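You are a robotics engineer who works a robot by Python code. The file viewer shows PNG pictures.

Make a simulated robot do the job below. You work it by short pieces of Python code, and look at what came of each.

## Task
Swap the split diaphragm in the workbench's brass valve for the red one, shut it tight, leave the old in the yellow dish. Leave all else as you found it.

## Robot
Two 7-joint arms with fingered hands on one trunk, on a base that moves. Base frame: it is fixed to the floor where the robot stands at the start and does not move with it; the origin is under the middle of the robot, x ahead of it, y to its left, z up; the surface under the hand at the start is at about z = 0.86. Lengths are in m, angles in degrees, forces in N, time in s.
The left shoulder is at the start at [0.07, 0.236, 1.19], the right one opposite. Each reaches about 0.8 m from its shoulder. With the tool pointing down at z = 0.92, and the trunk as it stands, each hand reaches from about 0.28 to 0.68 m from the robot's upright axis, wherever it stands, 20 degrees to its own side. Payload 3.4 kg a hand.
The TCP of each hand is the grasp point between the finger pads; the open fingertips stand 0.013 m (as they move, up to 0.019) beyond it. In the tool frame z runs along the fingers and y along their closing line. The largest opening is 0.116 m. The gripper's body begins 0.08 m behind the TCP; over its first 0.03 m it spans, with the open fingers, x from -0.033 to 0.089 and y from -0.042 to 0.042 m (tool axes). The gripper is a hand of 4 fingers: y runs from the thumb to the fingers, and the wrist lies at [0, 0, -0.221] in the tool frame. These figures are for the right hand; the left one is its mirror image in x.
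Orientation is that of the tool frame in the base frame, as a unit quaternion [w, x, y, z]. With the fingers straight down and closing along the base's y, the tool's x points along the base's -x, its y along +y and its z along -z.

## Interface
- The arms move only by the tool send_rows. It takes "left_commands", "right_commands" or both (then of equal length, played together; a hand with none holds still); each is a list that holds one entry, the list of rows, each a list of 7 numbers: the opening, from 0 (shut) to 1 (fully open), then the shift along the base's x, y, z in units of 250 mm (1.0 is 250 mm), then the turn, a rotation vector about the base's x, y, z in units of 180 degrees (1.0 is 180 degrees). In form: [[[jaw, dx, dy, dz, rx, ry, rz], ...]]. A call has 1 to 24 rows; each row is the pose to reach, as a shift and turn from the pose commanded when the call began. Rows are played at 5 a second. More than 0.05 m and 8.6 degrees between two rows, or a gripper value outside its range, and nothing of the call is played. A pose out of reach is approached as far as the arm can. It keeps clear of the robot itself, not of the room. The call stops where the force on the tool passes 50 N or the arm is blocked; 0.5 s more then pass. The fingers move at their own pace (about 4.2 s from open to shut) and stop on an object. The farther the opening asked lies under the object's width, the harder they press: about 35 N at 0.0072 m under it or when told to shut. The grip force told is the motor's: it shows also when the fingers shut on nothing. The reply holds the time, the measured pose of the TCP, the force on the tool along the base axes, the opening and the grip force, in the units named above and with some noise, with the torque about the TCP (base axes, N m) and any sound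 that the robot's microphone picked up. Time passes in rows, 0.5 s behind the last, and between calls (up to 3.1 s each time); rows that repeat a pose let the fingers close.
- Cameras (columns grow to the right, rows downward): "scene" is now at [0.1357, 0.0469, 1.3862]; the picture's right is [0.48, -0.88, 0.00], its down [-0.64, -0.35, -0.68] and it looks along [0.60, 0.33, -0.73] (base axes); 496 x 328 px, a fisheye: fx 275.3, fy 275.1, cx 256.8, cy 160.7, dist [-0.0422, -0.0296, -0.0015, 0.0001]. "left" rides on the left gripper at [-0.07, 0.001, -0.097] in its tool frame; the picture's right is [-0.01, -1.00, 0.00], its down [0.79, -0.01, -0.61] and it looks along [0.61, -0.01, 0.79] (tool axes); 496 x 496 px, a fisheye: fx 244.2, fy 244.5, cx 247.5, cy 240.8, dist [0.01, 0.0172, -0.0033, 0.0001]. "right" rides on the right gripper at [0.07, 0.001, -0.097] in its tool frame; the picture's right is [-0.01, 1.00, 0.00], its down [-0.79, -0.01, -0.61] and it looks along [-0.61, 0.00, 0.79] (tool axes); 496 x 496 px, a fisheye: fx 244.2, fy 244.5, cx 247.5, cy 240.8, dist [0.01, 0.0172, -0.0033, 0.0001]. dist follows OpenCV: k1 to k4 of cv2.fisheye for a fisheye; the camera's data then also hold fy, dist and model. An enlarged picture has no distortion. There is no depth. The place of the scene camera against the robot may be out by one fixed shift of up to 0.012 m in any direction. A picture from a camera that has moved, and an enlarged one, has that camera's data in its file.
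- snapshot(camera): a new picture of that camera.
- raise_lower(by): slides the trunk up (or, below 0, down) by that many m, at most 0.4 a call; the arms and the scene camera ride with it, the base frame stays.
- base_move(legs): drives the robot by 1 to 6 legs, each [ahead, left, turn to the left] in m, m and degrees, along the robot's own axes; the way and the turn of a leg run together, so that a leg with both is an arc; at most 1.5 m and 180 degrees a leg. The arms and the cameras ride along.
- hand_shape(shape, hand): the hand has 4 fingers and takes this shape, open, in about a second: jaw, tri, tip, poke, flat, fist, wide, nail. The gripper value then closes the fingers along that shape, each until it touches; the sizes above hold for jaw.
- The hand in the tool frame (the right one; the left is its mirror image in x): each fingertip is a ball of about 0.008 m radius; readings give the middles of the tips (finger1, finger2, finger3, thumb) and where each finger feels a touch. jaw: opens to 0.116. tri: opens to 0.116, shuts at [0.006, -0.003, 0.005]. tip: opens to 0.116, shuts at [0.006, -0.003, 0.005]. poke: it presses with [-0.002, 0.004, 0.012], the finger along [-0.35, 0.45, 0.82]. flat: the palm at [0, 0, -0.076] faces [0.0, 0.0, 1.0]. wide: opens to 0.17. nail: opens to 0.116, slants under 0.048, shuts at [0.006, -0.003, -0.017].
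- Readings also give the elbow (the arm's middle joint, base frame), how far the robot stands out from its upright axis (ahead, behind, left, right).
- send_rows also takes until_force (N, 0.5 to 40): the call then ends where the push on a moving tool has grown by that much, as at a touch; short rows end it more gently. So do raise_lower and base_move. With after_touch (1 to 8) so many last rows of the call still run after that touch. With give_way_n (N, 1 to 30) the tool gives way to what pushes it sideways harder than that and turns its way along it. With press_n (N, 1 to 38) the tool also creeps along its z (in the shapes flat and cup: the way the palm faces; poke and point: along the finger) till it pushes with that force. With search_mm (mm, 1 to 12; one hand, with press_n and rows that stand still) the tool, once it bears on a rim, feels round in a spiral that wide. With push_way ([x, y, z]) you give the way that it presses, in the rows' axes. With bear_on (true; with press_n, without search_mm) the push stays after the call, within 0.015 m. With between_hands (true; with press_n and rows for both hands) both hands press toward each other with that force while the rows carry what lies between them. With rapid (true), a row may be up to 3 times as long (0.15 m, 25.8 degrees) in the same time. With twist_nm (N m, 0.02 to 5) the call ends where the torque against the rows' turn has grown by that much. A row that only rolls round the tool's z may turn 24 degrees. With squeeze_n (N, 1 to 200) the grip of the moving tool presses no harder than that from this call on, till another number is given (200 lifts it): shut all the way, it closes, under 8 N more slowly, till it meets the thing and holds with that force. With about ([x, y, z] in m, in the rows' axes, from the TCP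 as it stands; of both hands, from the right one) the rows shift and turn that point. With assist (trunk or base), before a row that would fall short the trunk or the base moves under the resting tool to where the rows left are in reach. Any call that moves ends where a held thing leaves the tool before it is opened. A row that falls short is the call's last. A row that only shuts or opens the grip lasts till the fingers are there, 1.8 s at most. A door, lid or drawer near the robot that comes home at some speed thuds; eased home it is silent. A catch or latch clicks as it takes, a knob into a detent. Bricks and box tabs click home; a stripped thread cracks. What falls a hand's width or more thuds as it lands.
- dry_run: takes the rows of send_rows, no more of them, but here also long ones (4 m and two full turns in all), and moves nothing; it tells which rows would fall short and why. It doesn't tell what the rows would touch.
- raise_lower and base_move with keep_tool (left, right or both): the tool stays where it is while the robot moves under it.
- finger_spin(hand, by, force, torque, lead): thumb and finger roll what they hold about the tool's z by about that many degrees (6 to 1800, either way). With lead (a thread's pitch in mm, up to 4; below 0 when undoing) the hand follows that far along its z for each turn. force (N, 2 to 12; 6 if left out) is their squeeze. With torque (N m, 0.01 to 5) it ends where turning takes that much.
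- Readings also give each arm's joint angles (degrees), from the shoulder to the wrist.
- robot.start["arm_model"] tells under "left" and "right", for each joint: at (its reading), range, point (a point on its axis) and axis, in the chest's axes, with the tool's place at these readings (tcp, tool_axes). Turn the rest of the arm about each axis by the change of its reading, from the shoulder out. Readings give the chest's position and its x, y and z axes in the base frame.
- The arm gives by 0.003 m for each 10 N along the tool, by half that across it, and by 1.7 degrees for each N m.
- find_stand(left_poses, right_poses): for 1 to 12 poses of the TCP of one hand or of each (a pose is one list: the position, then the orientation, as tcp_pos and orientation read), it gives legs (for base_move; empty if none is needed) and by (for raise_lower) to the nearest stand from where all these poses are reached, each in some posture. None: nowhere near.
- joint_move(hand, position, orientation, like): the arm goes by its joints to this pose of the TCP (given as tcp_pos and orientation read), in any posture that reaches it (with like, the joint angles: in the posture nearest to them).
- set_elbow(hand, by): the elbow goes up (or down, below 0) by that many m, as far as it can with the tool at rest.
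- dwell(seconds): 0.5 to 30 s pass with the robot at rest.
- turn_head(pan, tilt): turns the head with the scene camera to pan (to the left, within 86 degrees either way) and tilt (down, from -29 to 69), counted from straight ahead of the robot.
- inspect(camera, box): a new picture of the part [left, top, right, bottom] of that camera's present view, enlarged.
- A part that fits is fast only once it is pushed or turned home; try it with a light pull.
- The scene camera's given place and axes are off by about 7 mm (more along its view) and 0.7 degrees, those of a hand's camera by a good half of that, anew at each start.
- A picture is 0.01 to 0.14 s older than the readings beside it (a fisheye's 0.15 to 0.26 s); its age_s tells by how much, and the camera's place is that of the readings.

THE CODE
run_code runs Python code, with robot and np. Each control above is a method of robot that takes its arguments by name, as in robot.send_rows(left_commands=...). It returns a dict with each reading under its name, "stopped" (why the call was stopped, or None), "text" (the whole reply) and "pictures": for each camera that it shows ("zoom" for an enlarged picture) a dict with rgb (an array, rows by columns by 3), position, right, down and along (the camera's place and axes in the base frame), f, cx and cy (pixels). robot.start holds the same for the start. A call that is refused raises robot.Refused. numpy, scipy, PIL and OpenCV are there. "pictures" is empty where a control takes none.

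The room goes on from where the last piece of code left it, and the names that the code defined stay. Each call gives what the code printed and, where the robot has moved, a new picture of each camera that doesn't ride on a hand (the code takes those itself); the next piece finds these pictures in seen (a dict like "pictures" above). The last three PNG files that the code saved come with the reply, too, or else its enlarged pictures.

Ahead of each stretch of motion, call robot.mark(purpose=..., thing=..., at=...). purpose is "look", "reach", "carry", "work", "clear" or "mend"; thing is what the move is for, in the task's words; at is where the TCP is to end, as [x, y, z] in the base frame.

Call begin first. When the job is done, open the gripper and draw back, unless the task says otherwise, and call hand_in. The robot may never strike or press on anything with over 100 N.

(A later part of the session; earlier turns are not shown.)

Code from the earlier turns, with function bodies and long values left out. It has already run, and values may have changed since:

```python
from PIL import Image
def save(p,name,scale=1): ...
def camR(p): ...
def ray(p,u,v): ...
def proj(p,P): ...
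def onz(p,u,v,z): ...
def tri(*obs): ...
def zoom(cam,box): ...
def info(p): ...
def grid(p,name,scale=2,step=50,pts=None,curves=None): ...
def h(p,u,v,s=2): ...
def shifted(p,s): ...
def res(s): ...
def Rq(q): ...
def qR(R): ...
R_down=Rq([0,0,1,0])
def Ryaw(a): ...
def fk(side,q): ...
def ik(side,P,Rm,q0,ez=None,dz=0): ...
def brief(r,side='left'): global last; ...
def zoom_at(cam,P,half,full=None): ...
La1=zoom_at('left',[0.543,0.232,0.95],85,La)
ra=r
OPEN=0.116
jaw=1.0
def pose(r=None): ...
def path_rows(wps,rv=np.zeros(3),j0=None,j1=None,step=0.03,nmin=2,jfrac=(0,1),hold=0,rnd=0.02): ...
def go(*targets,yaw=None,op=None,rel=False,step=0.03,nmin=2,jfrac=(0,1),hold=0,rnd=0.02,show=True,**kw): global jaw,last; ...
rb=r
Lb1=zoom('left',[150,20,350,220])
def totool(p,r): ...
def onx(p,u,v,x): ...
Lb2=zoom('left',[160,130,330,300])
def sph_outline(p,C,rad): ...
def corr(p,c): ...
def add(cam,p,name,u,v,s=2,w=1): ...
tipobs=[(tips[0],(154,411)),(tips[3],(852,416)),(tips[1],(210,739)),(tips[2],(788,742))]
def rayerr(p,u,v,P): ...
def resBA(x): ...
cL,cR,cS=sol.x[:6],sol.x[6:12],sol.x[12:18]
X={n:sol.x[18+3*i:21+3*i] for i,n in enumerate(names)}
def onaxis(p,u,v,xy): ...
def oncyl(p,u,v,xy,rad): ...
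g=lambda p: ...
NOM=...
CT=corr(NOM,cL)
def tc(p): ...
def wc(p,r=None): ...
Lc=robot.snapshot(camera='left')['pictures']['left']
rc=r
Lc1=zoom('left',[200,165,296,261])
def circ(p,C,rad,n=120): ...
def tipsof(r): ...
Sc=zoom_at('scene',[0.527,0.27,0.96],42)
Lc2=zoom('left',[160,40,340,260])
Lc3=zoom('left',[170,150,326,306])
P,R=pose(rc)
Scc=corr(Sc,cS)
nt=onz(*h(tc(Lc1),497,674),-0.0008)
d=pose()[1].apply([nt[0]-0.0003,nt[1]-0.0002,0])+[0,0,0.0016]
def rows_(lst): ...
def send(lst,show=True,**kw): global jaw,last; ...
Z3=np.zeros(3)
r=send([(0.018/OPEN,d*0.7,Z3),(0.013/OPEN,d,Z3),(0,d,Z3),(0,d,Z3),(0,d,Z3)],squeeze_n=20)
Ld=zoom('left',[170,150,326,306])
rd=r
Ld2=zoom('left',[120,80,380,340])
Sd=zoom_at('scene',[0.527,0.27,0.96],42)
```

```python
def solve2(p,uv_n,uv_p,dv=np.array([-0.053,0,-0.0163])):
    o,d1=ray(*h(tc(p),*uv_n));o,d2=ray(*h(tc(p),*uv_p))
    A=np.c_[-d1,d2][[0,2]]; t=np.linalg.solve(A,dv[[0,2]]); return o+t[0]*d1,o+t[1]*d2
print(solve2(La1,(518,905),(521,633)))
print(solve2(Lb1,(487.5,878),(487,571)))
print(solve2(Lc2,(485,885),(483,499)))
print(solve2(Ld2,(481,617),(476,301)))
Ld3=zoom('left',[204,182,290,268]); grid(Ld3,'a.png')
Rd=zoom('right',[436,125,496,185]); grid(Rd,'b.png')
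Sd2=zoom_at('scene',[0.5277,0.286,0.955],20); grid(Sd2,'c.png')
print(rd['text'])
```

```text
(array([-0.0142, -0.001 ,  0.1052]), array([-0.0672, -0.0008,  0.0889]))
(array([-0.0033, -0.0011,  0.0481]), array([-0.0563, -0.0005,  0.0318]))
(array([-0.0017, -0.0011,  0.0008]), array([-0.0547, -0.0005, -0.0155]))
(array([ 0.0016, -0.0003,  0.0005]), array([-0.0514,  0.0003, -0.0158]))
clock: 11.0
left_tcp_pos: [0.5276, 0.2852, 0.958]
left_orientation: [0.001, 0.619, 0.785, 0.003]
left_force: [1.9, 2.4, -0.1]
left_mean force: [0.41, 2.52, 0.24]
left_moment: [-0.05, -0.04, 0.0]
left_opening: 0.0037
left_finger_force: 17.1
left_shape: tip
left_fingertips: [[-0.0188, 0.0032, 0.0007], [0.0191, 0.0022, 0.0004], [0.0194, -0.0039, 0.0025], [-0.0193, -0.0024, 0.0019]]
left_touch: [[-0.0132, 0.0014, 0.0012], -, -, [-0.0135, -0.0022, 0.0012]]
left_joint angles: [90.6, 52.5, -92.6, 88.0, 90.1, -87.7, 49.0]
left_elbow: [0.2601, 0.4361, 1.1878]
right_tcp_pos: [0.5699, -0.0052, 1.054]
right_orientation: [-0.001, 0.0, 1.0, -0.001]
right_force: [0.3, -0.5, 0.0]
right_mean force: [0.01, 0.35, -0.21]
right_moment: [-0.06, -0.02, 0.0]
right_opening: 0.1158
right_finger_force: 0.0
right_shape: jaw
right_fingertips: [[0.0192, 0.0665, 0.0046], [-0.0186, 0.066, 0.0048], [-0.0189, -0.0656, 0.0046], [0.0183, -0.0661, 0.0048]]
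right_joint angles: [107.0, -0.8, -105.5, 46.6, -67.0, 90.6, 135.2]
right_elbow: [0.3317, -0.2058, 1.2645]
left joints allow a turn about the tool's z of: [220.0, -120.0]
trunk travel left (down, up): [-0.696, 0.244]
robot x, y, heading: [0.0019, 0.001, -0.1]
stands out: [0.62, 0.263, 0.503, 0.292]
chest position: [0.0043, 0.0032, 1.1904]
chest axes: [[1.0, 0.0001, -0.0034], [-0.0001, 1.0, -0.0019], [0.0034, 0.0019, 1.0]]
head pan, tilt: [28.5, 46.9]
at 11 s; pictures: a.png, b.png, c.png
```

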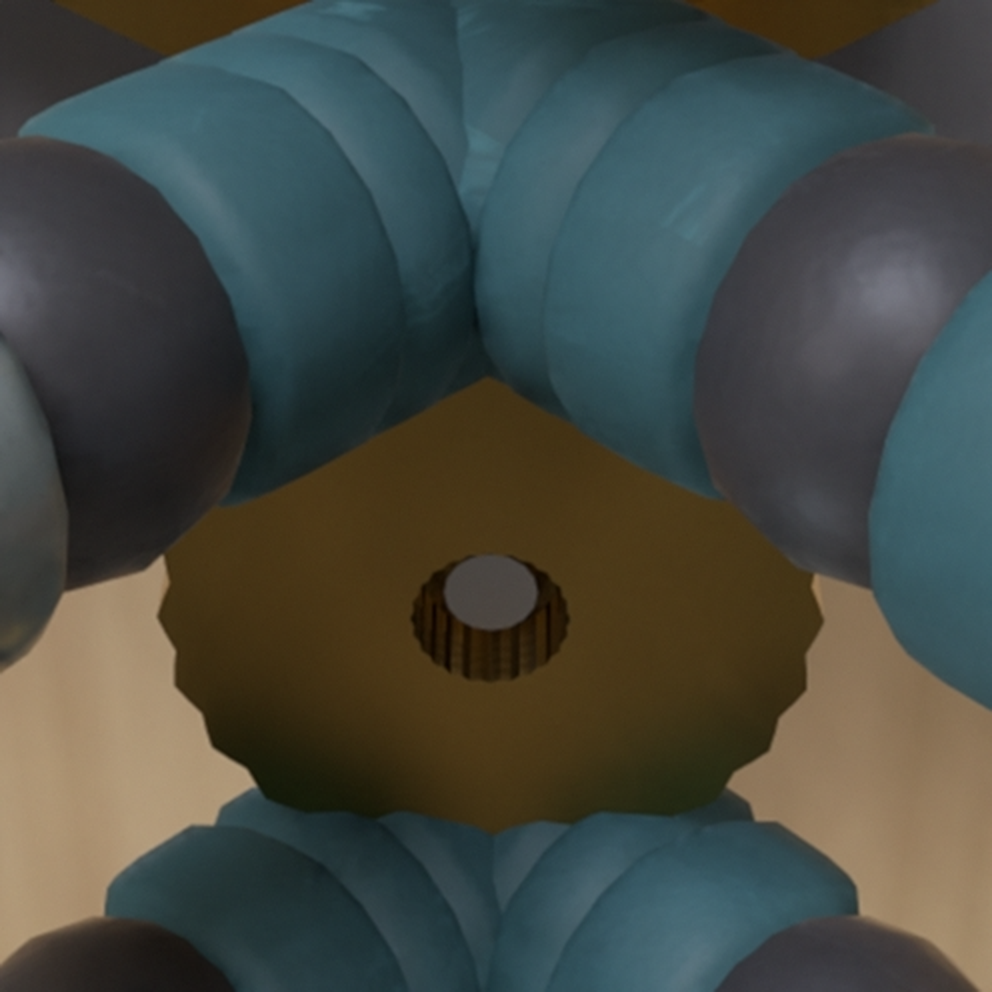

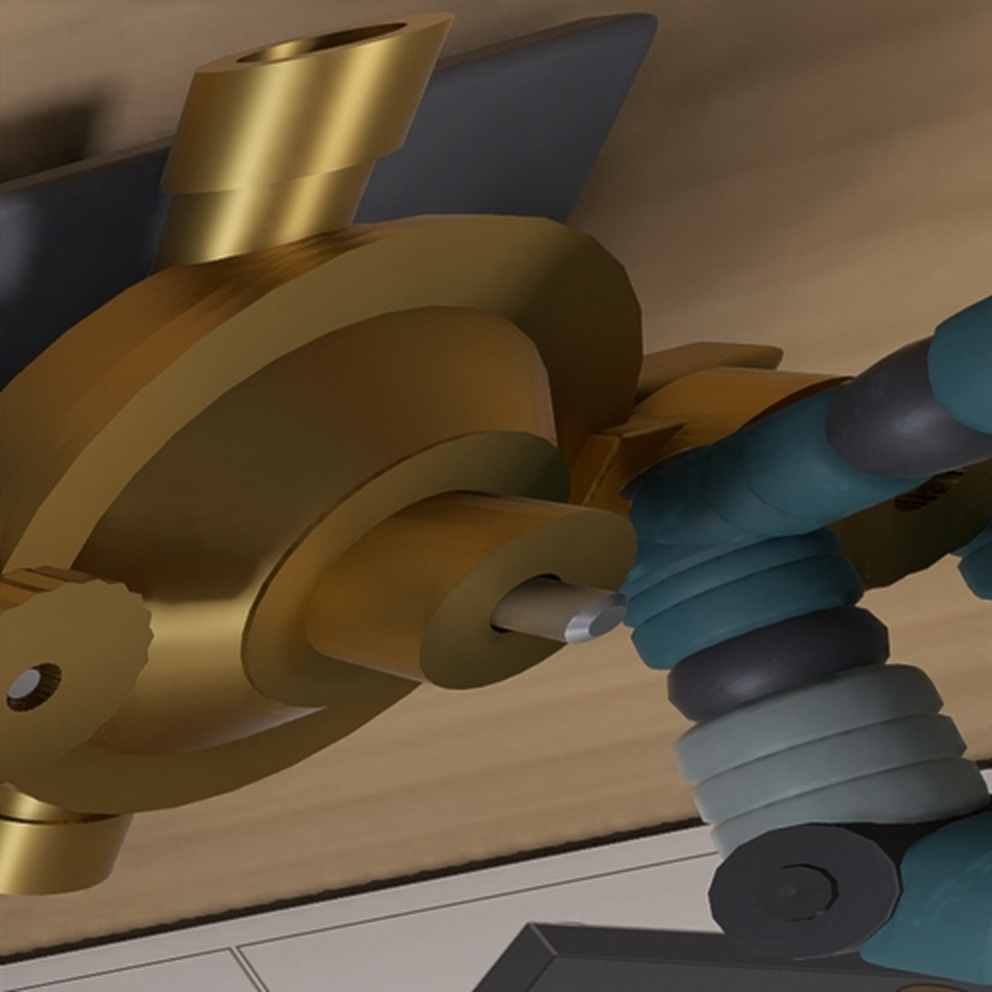

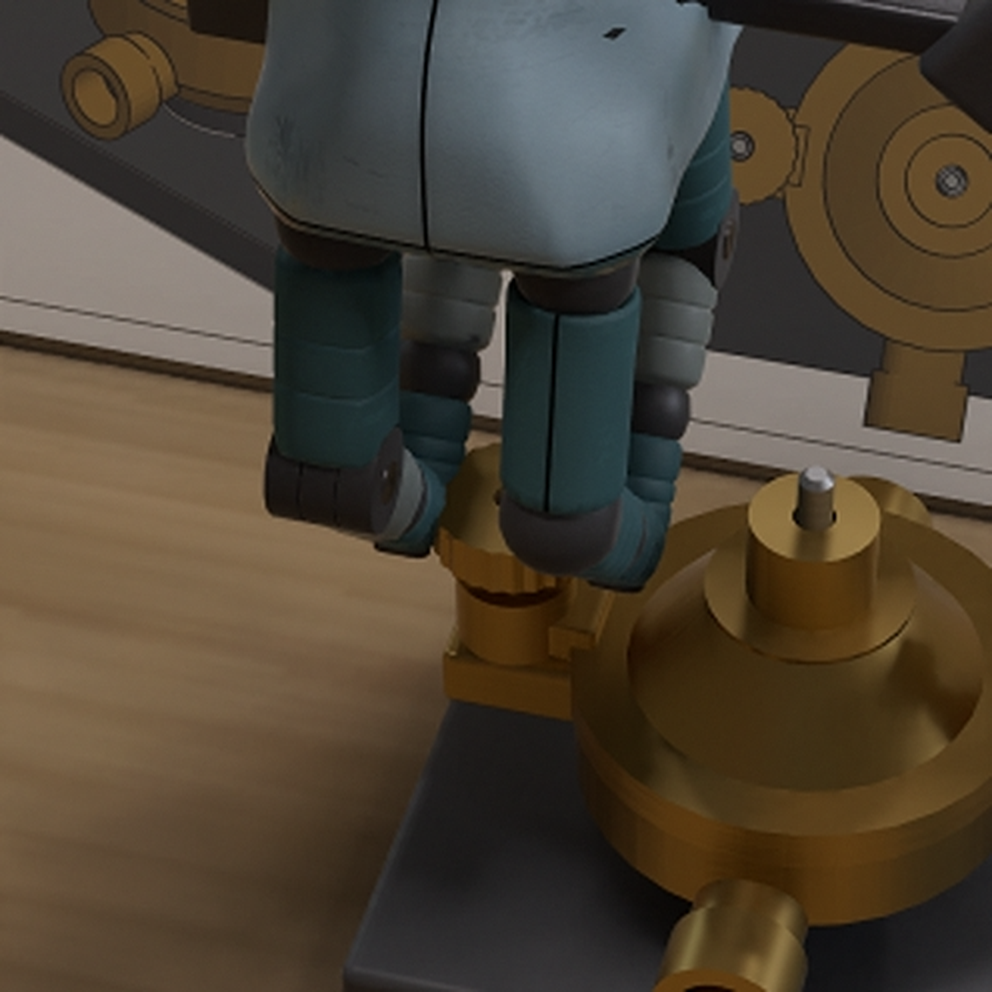

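```python
for n,uv in dict(dip=(368,552),pip=(135,640),tdip=(588,552),tpip=(806,660)).items(): print(n,onx(*h(tc(Ld2),*uv),-0.0182))
robot.mark(purpose='work',thing='left thumb nut of the brass valve',at=list(map(float,pose()[0])))
r=send([(0,Z3,[0,0,a]) for a in (6,14,24,32,37.5)],twist_nm=0.5)
Le=zoom('left',[204,182,290,268]); grid(Le,'a.png')
Le2=zoom('left',[120,80,380,340]); grid(Le2,'b.png')
Se=zoom_at('scene',[0.527,0.27,0.96],42); grid(Se,'c.png')
```

```text
dip [-0.0182  0.0152 -0.012 ]
pip [-0.0182  0.0391 -0.0324]
tdip [-0.0182 -0.0152 -0.011 ]
tpip [-0.0182 -0.0376 -0.034 ]
clock: 12.7
left_tcp_pos: [0.5259, 0.2854, 0.9567]
left_orientation: [-0.001, 0.336, 0.942, 0.0]
left_force: [0.8, 2.7, 2.5]
left_moment: [-0.04, -0.1, -0.04]
left_opening: 0.0012
left_finger_force: 19.8
left_shape: tip
left_fingertips: [[-0.0186, 0.0042, 0.0031], [0.0189, 0.0036, 0.0032], [0.0191, -0.0015, 0.0018], [-0.0191, -0.0013, 0.0012]]
left_touch: [[-0.0139, 0.0029, 0.004], -, -, [-0.0144, 0.0003, 0.0007]]
left_joint angles: [91.4, 52.4, -93.3, 87.9, 90.8, -87.9, 86.2]
left_elbow: [0.2608, 0.435, 1.1905]
left joints allow a turn about the tool's z of: [250.0, -80.0]
robot x, y, heading: [0.0019, 0.001, -0.1]
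chest position: [0.0043, 0.0021, 1.1892]
at 13 s; pictures: scene, a.png, b.png, c.png
```

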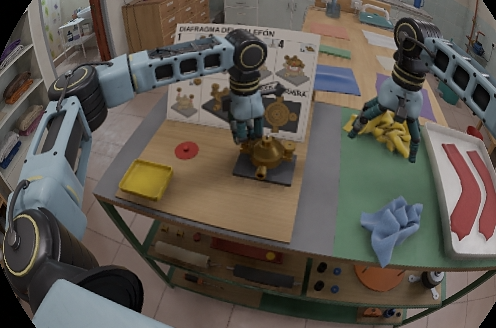

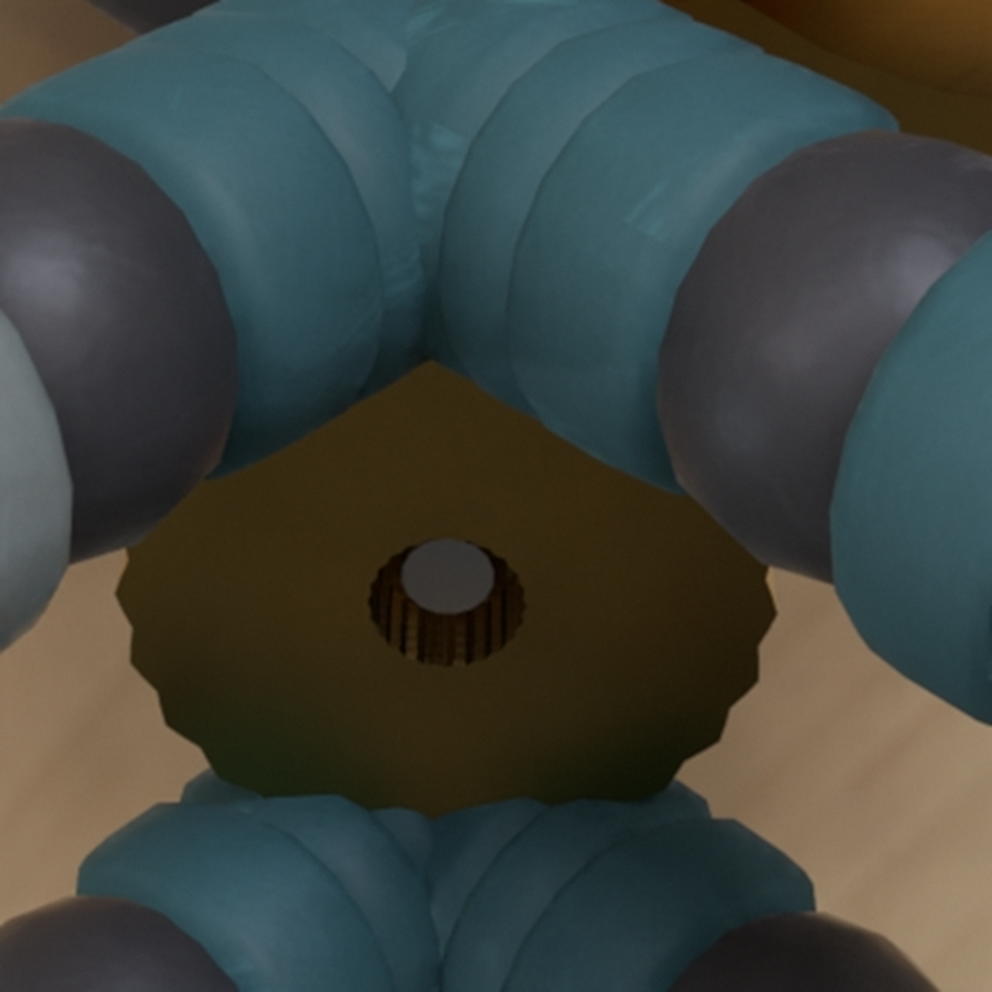

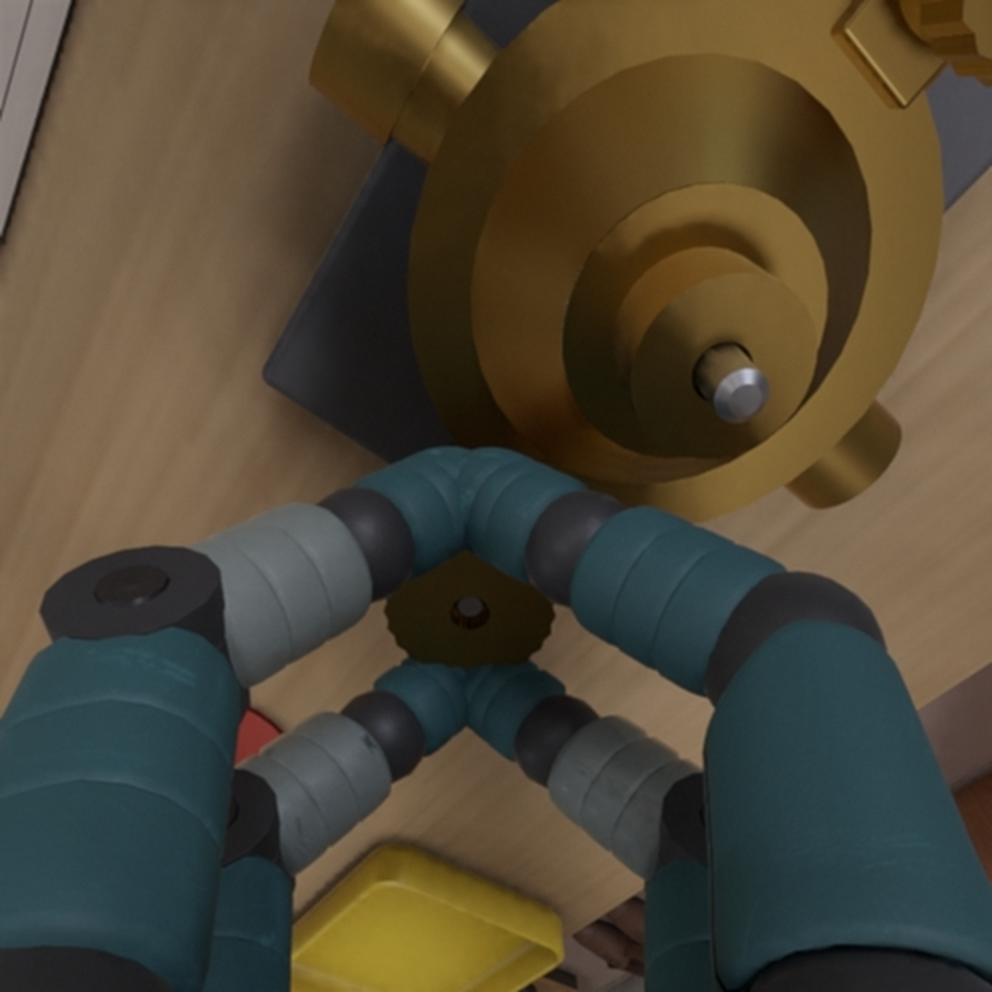

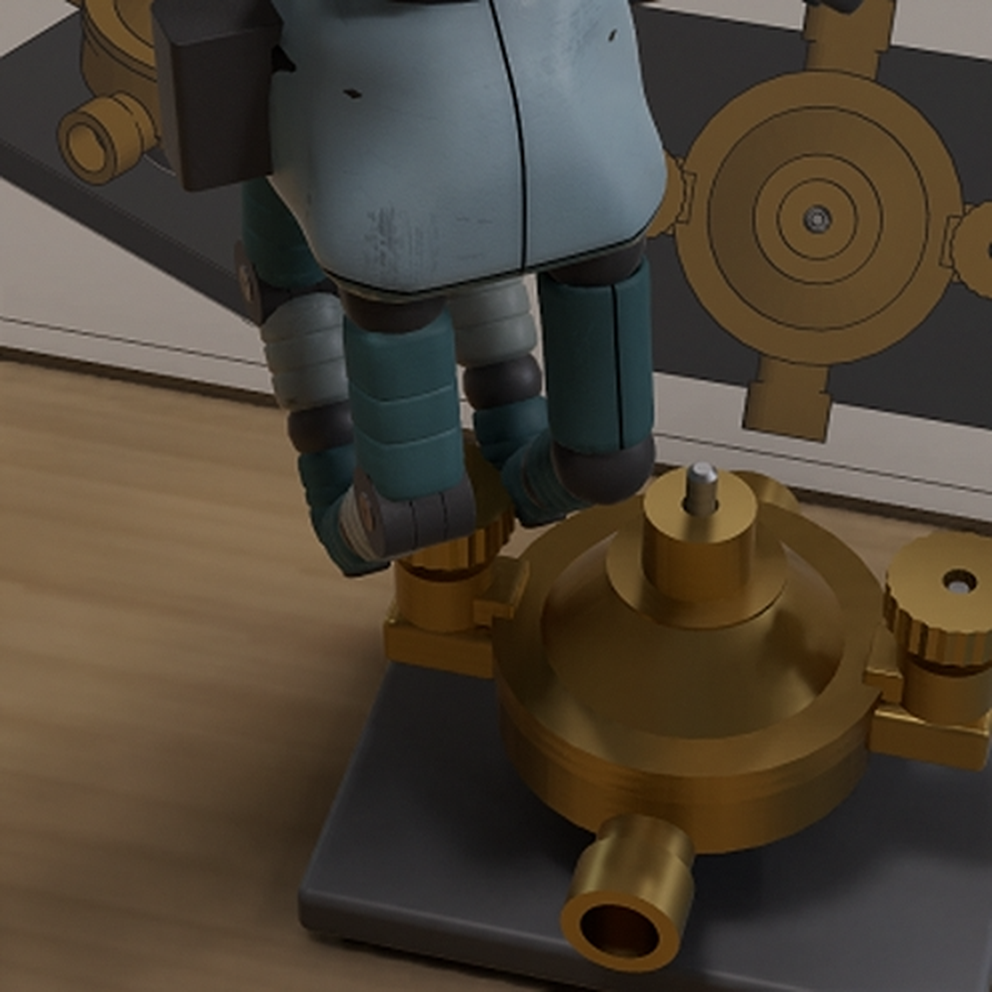

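```python
def yawof(r=None):
    R=pose(r)[1]*R_down.inv(); return R.as_euler('zyx',degrees=True)[0]
try:
    print(robot.dry_run(left_commands=[rows_([(0,[0,0.0003*a/80,0.0008*a/80],[0,0,a]) for a in (10,26,44,62,74,80)])])['text'])
    r=send([(0,[0,0.0003*a/80,0.0008*a/80],[0,0,a]) for a in (10,26,44,62,74,80)],twist_nm=0.3)
except robot.Refused as e:
    print('refused',e)
    r=send([(0,Z3,[0,0,a]) for a in (10,26,44,62,74,80)],twist_nm=0.3)
print(yawof())
Lf=zoom('left',[204,182,290,268]); grid(Lf,'a.png')
Lf2=zoom('left',[120,80,380,340]); grid(Lf2,'b.png')
Sf=zoom_at('scene',[0.527,0.27,0.96],42); grid(Sf,'c.png')
```

```text
every row is in reach
left fingertips at the last pose, as now bent (base frame): [[0.538, 0.3, 0.954], [0.51, 0.275, 0.954], [0.514, 0.271, 0.955], [0.542, 0.296, 0.956]]
clock: 14.5
left_tcp_pos: [0.5278, 0.2847, 0.9582]
left_orientation: [-0.003, -0.351, 0.936, -0.002]
left_force: [1.2, 1.8, 3.3]
left_moment: [0.05, 0.0, 0.0]
left_opening: 0.0001
left_finger_force: 20.4
left_shape: tip
left_fingertips: [[-0.0186, 0.0042, 0.0031], [0.0182, 0.0026, 0.0022], [0.0181, -0.0028, 0.002], [-0.0206, -0.0023, 0.0014]]
left_joint angles: [92.6, 52.4, -95.1, 87.7, 92.0, -87.0, 166.2]
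left_elbow: [0.2574, 0.434, 1.1956]
left joints allow a turn about the tool's z of: [330.0, 0.0]
robot x, y, heading: [0.0019, 0.001, -0.1]
chest position: [0.0043, 0.0008, 1.1891]
41.11279731951186
at 15 s; pictures: scene, a.png, b.png, c.png
```

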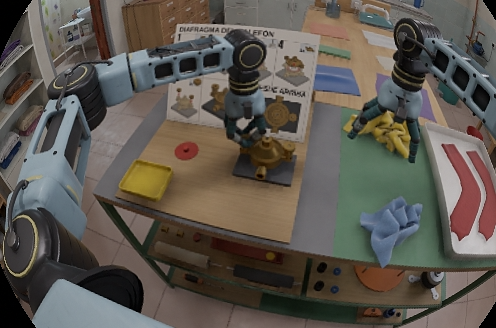

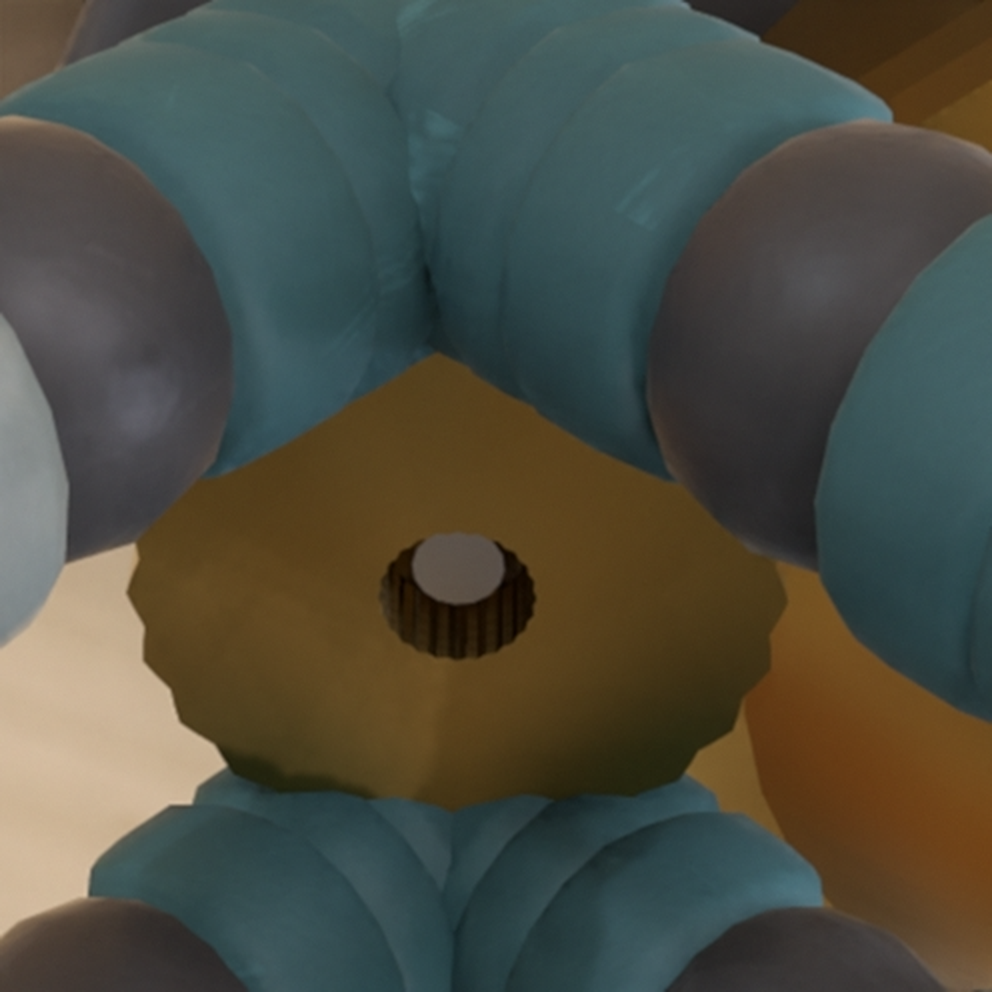

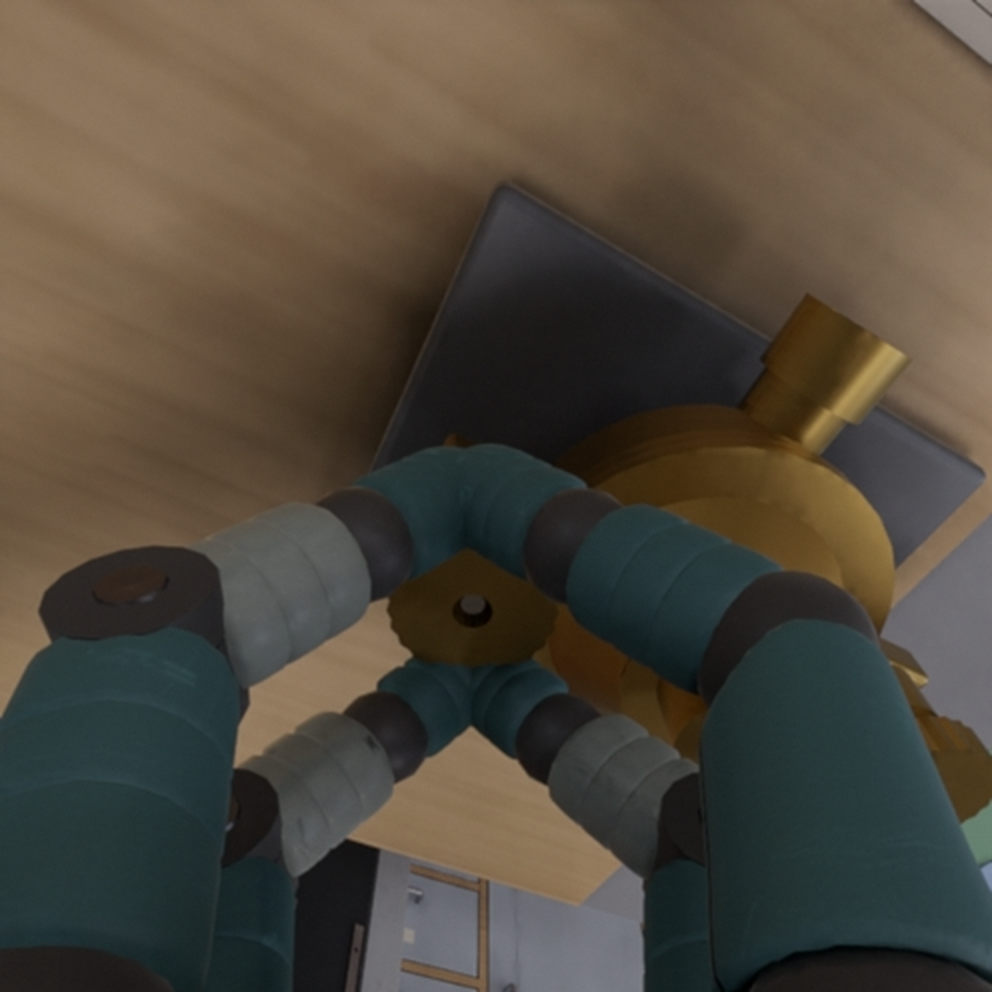

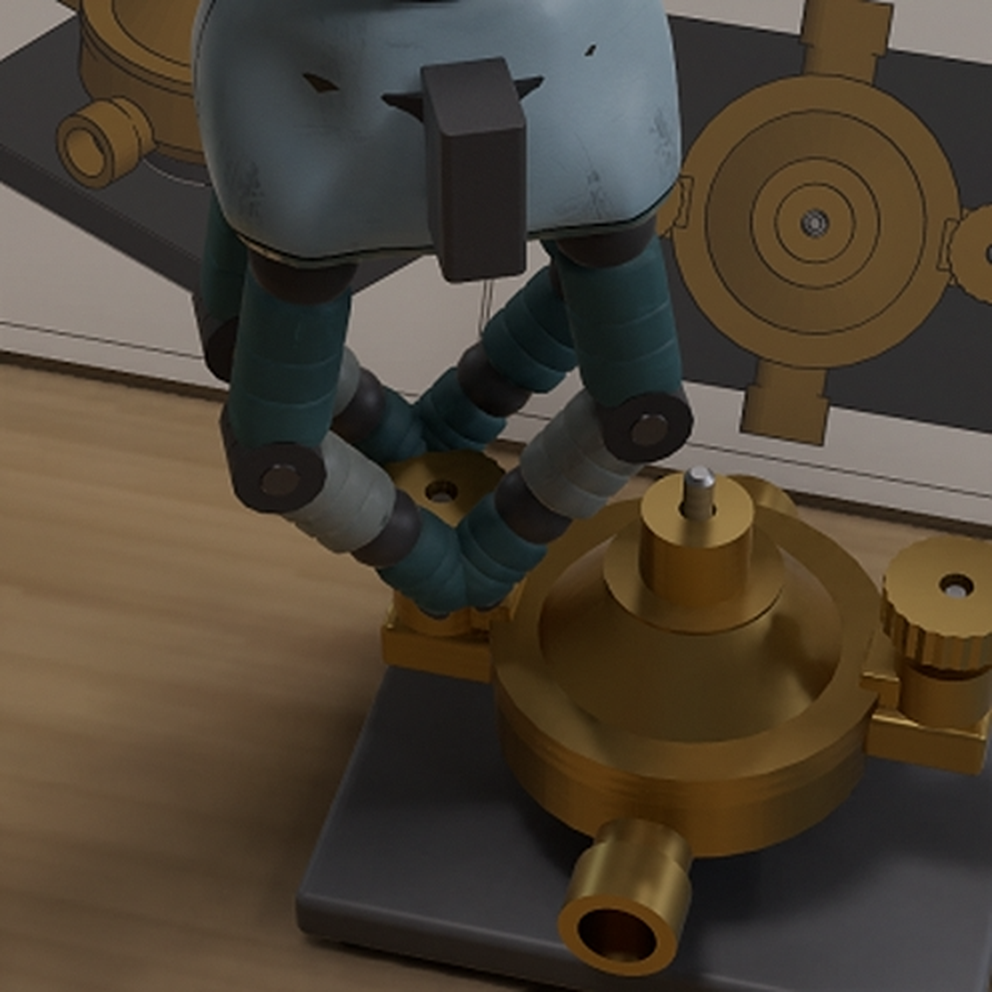

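```python
def angs(total,mx=23.5,first=10):
    s=np.sign(total);T=abs(total)
    if T<=2*first: return [s*T/2,s*T]
    n=int(np.ceil((T-2*first)/mx))
    return [s*(first+(T-2*first)*i/n) for i in range(n+1)]+[s*T]
def windback(total,end,lift=0.006,op=0.015,sq=20,show=True):
    end=np.array(end,float);j=op/OPEN;up=np.array([0,0,lift])
    L=[(j*0.5,up*0.5,Z3),(j,up*0.9,Z3),(j,up,Z3)]
    A=angs(total)
    for i,a in enumerate(A):
        p=up if i<len(A)-1 else (up+end)/2
        L.append((j,p,[0,0,a]))
    L+=[(j*0.6,end,[0,0,total]),(0,end,[0,0,total]),(0,end,[0,0,total]),(0,end,[0,0,total])]
    return send(L,show=show,squeeze_n=sq,twist_nm=0.3)
r=windback(-327,[0,0.0004,-0.0035])
print(yawof())
Lg=zoom('left',[204,182,290,268]); grid(Lg,'a.png')
Lg2=zoom('left',[120,80,380,340]); grid(Lg2,'b.png')
Sg=zoom_at('scene',[0.527,0.27,0.96],42); grid(Sg,'c.png')
```

```text
Traceback (most recent call last):
  File "code19", line 16, in <module>
    r=windback(-327,[0,0.0004,-0.0035])
  File "code19", line 15, in windback
    return send(L,show=show,squeeze_n=sq,twist_nm=0.3)
  File "code15", line 7, in send
    r=robot.send_rows(left_commands=[rows_(lst)],**kw); last=r; jaw=lst[-1][0]
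Refused: row 19 steps farther than a row can; nothing moved
at 15 s; pictures: scene
```

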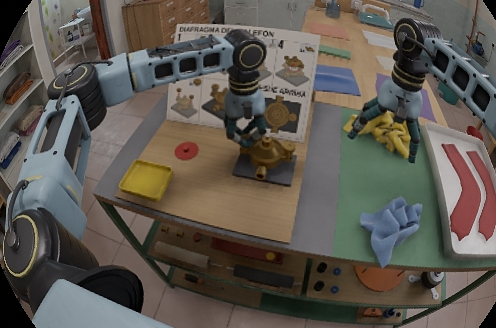

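```python
def angs(total,mx=23.8,first=8.3):
    s=np.sign(total);T=abs(total)
    if T<=2*first: return [s*T/2,s*T]
    n=int(np.ceil((T-2*first)/mx))
    return [s*(first+(T-2*first)*i/n) for i in range(n+1)]+[s*T]
r=windback(-325,[0,0.0004,-0.0035])
print(yawof())
Lg=zoom('left',[204,182,290,268]); grid(Lg,'a.png')
Lg2=zoom('left',[120,80,380,340]); grid(Lg2,'b.png')
Sg=zoom_at('scene',[0.527,0.27,0.96],42); grid(Sg,'c.png')
```

```text
clock: 20.0
left_tcp_pos: [0.5273, 0.2839, 0.9529]
left_orientation: [-0.003, -0.615, 0.789, -0.001]
left_force: [-1.7, -3.2, 0.1]
left_mean force: [-1.36, -1.64, 0.46]
left_moment: [-0.02, 0.04, -0.02]
left_opening: 0.0001
left_finger_force: 13.7
left_shape: tip
left_fingertips: [[-0.0195, 0.0076, 0.0029], [0.0188, 0.0033, 0.0031], [0.0187, -0.0024, 0.0033], [-0.0187, -0.0046, 0.0035]]
left_touch: [-, [0.0128, 0.0015, 0.0016], [0.0126, -0.0017, 0.0024], -]
left_joint angles: [89.6, 52.5, -91.8, 87.7, 90.0, -87.7, -158.9]
left_elbow: [0.2571, 0.4348, 1.1863]
left joints allow a turn about the tool's z of: [10.0, -330.0]
robot x, y, heading: [0.0019, 0.001, -0.1]
chest position: [0.0044, 0.0016, 1.1897]
75.87105452250715
at 20 s; pictures: scene, a.png, b.png, c.png
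```

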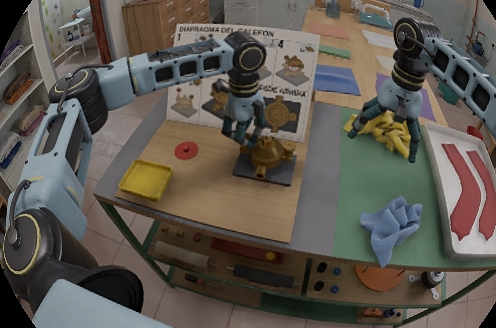

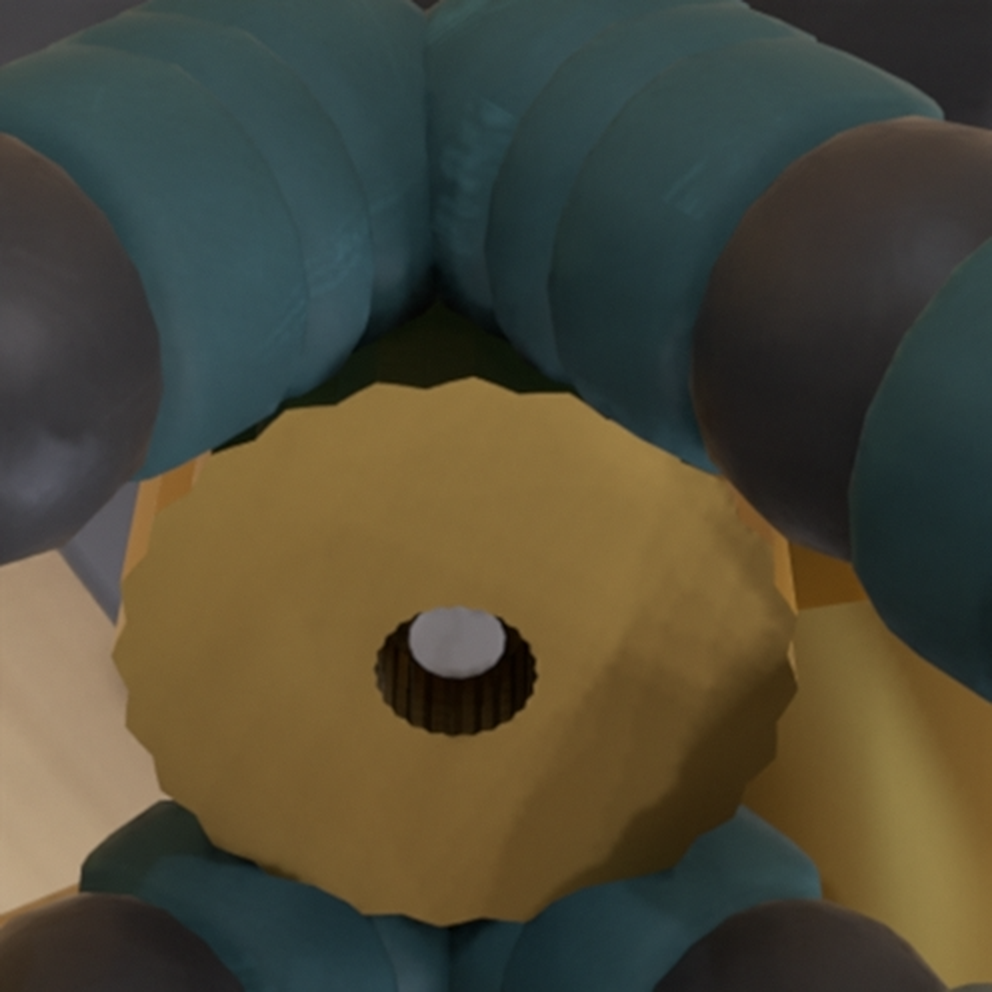

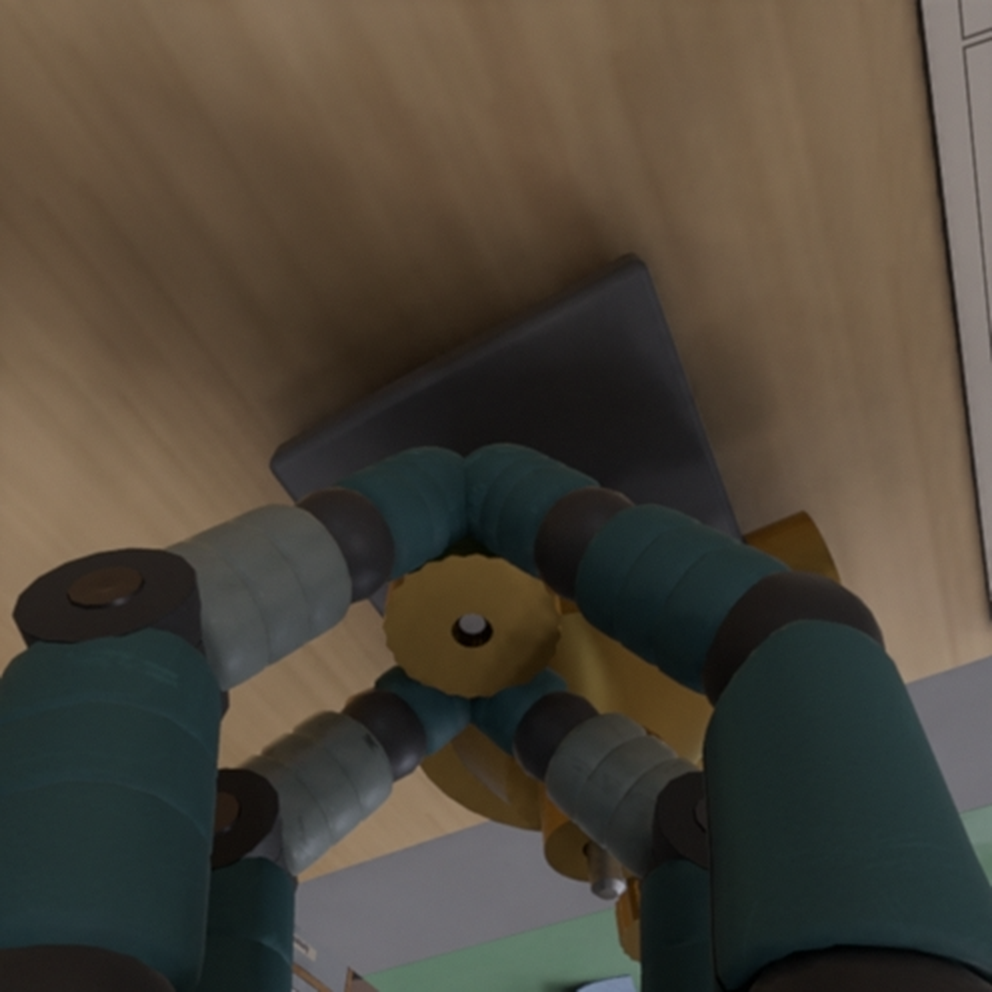

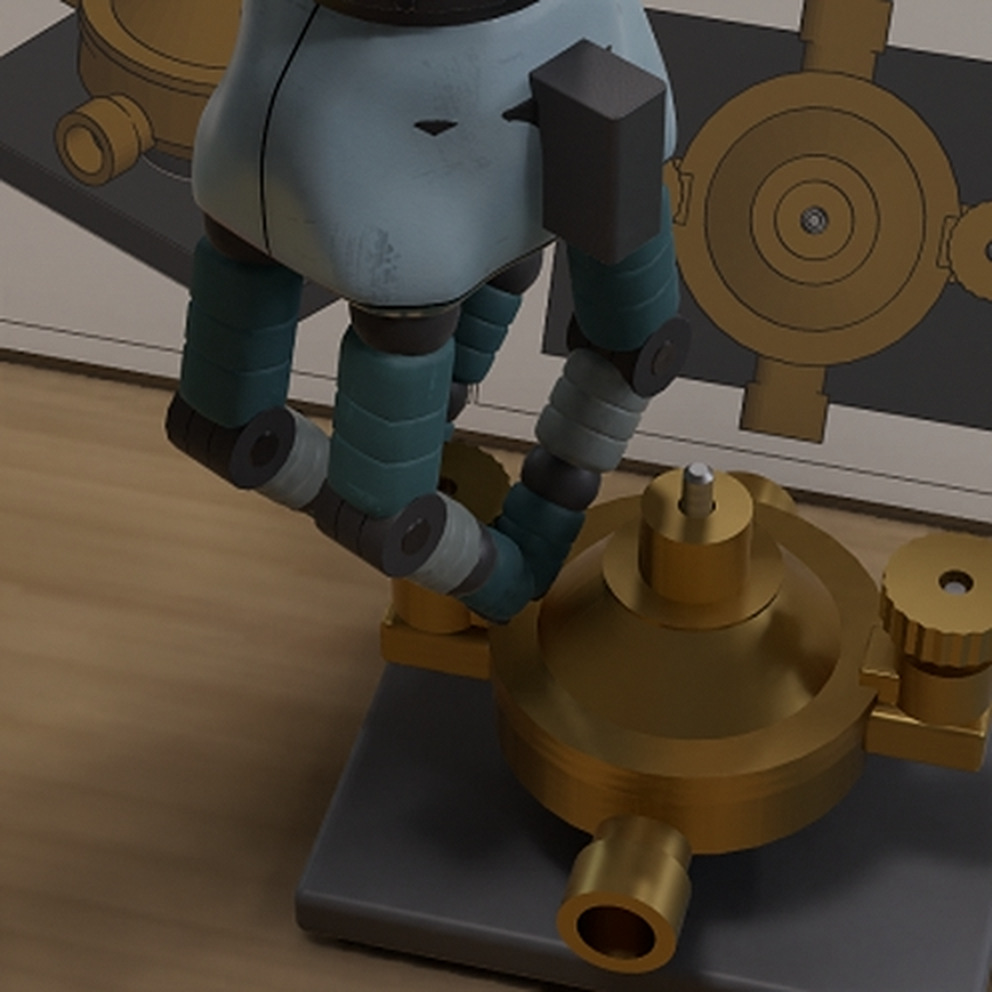

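```python
PITCH=0.001
def stroke(total,extra=0.0,pre=0.0,twist=0.3,xy=(0,0),show=True,mx=23.8,hold=0):
    A=angs(total,mx);L=[]
    for i,a in enumerate(A):
        z=pre+PITCH*a/360+(extra if i==len(A)-1 else 0)
        L.append((0,[xy[0],xy[1],z],[0,0,a]))
    return send(L+[L[-1]]*hold,show=show,twist_nm=twist)
def short(r):
    print(r['clock'],np.array(r['left_tcp_pos']),'yaw %.1f'%yawof(r),'j7',r['left_joint angles'][6],'F',r.get('left_mean force',r['left_force']),'M',r['left_moment'],'op',r['left_opening'],r['left_finger_force'],'stop:',r['stopped'],[l for l in r['text'].split('\n') if 'sound' in l.lower() or 'heard' in l.lower()])
r=stroke(325,extra=0.0015,pre=0.0005)
Lh=zoom('left',[204,182,290,268]); grid(Lh,'a.png')
Sh=zoom_at('scene',[0.527,0.27,0.96],42); grid(Sh,'c.png')
```

```text
clock: 23.6
left_tcp_pos: [0.5278, 0.2847, 0.9546]
left_orientation: [-0.001, -0.35, 0.937, 0.0]
left_force: [1.0, -2.9, -1.3]
left_moment: [0.0, -0.02, -0.01]
left_opening: 0.0001
left_finger_force: 20.1
left_shape: tip
left_fingertips: [[-0.0187, 0.0064, 0.0032], [0.019, 0.0069, 0.0052], [0.0184, 0.0004, 0.0015], [-0.0187, -0.0046, 0.0035]]
left_joint angles: [91.3, 52.6, -94.0, 88.1, 90.9, -86.9, 166.4]
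left_elbow: [0.2591, 0.4339, 1.1958]
left joints allow a turn about the tool's z of: [330.0, 0.0]
robot x, y, heading: [0.002, 0.001, -0.1]
chest position: [0.0054, 0.0009, 1.1918]
at 24 s; pictures: scene, a.png, c.png
```

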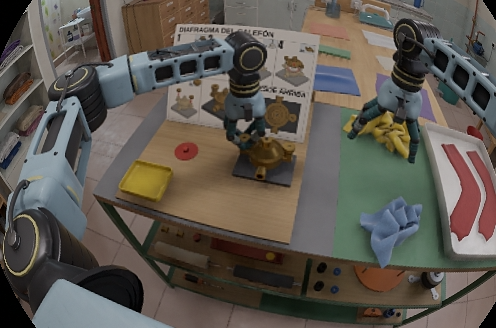

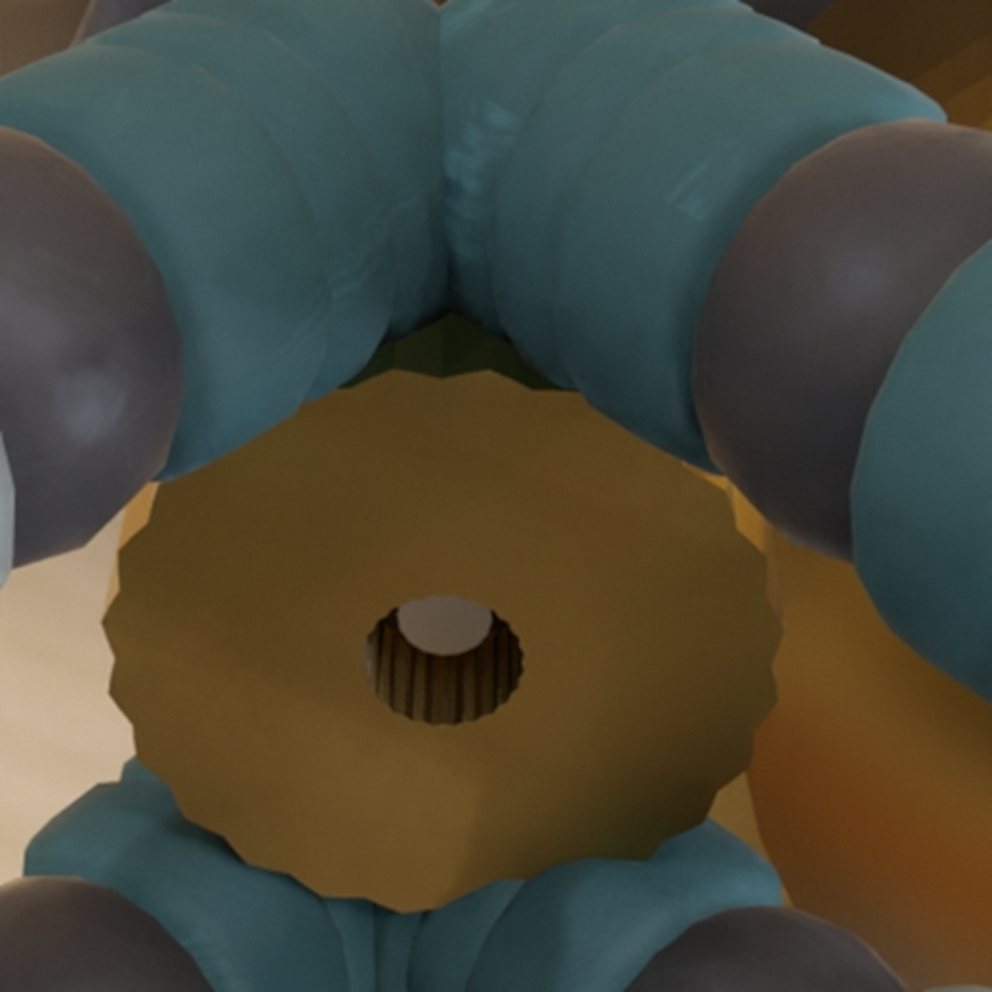

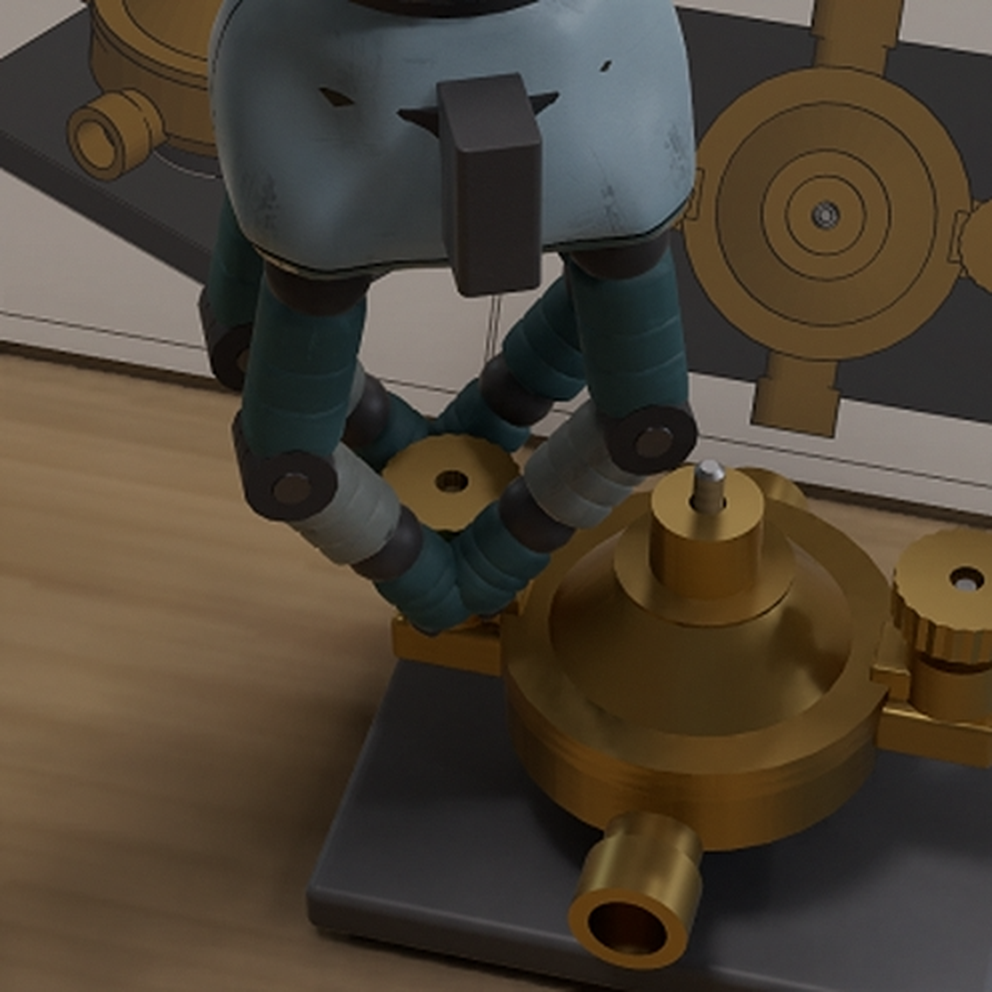

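```python
turns={'L':117.5+325}
r=windback(-325,[0,-0.0002,-0.0003],lift=0.006,show=False); short(r)
A=zoom('left',[204,182,290,268])
if not r['stopped']:
    r=stroke(325,extra=0.0027,pre=0.0005,show=False,hold=1); short(r); turns['L']+=325
B=zoom('left',[204,182,290,268])
def side(ps,name,scale=1):
    im=Image.fromarray(np.hstack([np.asarray(p['rgb']).astype(np.uint8) for p in ps]))
    if scale!=1: im=im.resize((int(im.width*scale),int(im.height*scale)),Image.LANCZOS)
    im.save(name)
Sh=zoom_at('scene',[0.527,0.27,0.96],42); side([A,B,Sh],'a.png')
print(r['left_fingertips'])
```

```text
28.6 [0.5271 0.2846 0.9565] yaw 75.7 j7 -159.0 F [-0.44, 1.02, 0.01] M [-0.01, 0.01, -0.01] op 0.0075 14.6 stop: None []
32.3 [0.5264 0.2854 0.9592] yaw 40.9 j7 166.1 F [0.5, -1.5, -4.3] M [0.02, 0.03, -0.04] op 0.0001 20.3 stop: None []
[[-0.0192, 0.0051, 0.0038], [0.0188, 0.0072, 0.0033], [0.0196, -0.0028, 0.0034], [-0.0204, -0.0019, 0.0022]]
at 32 s; pictures: scene, a.png
```

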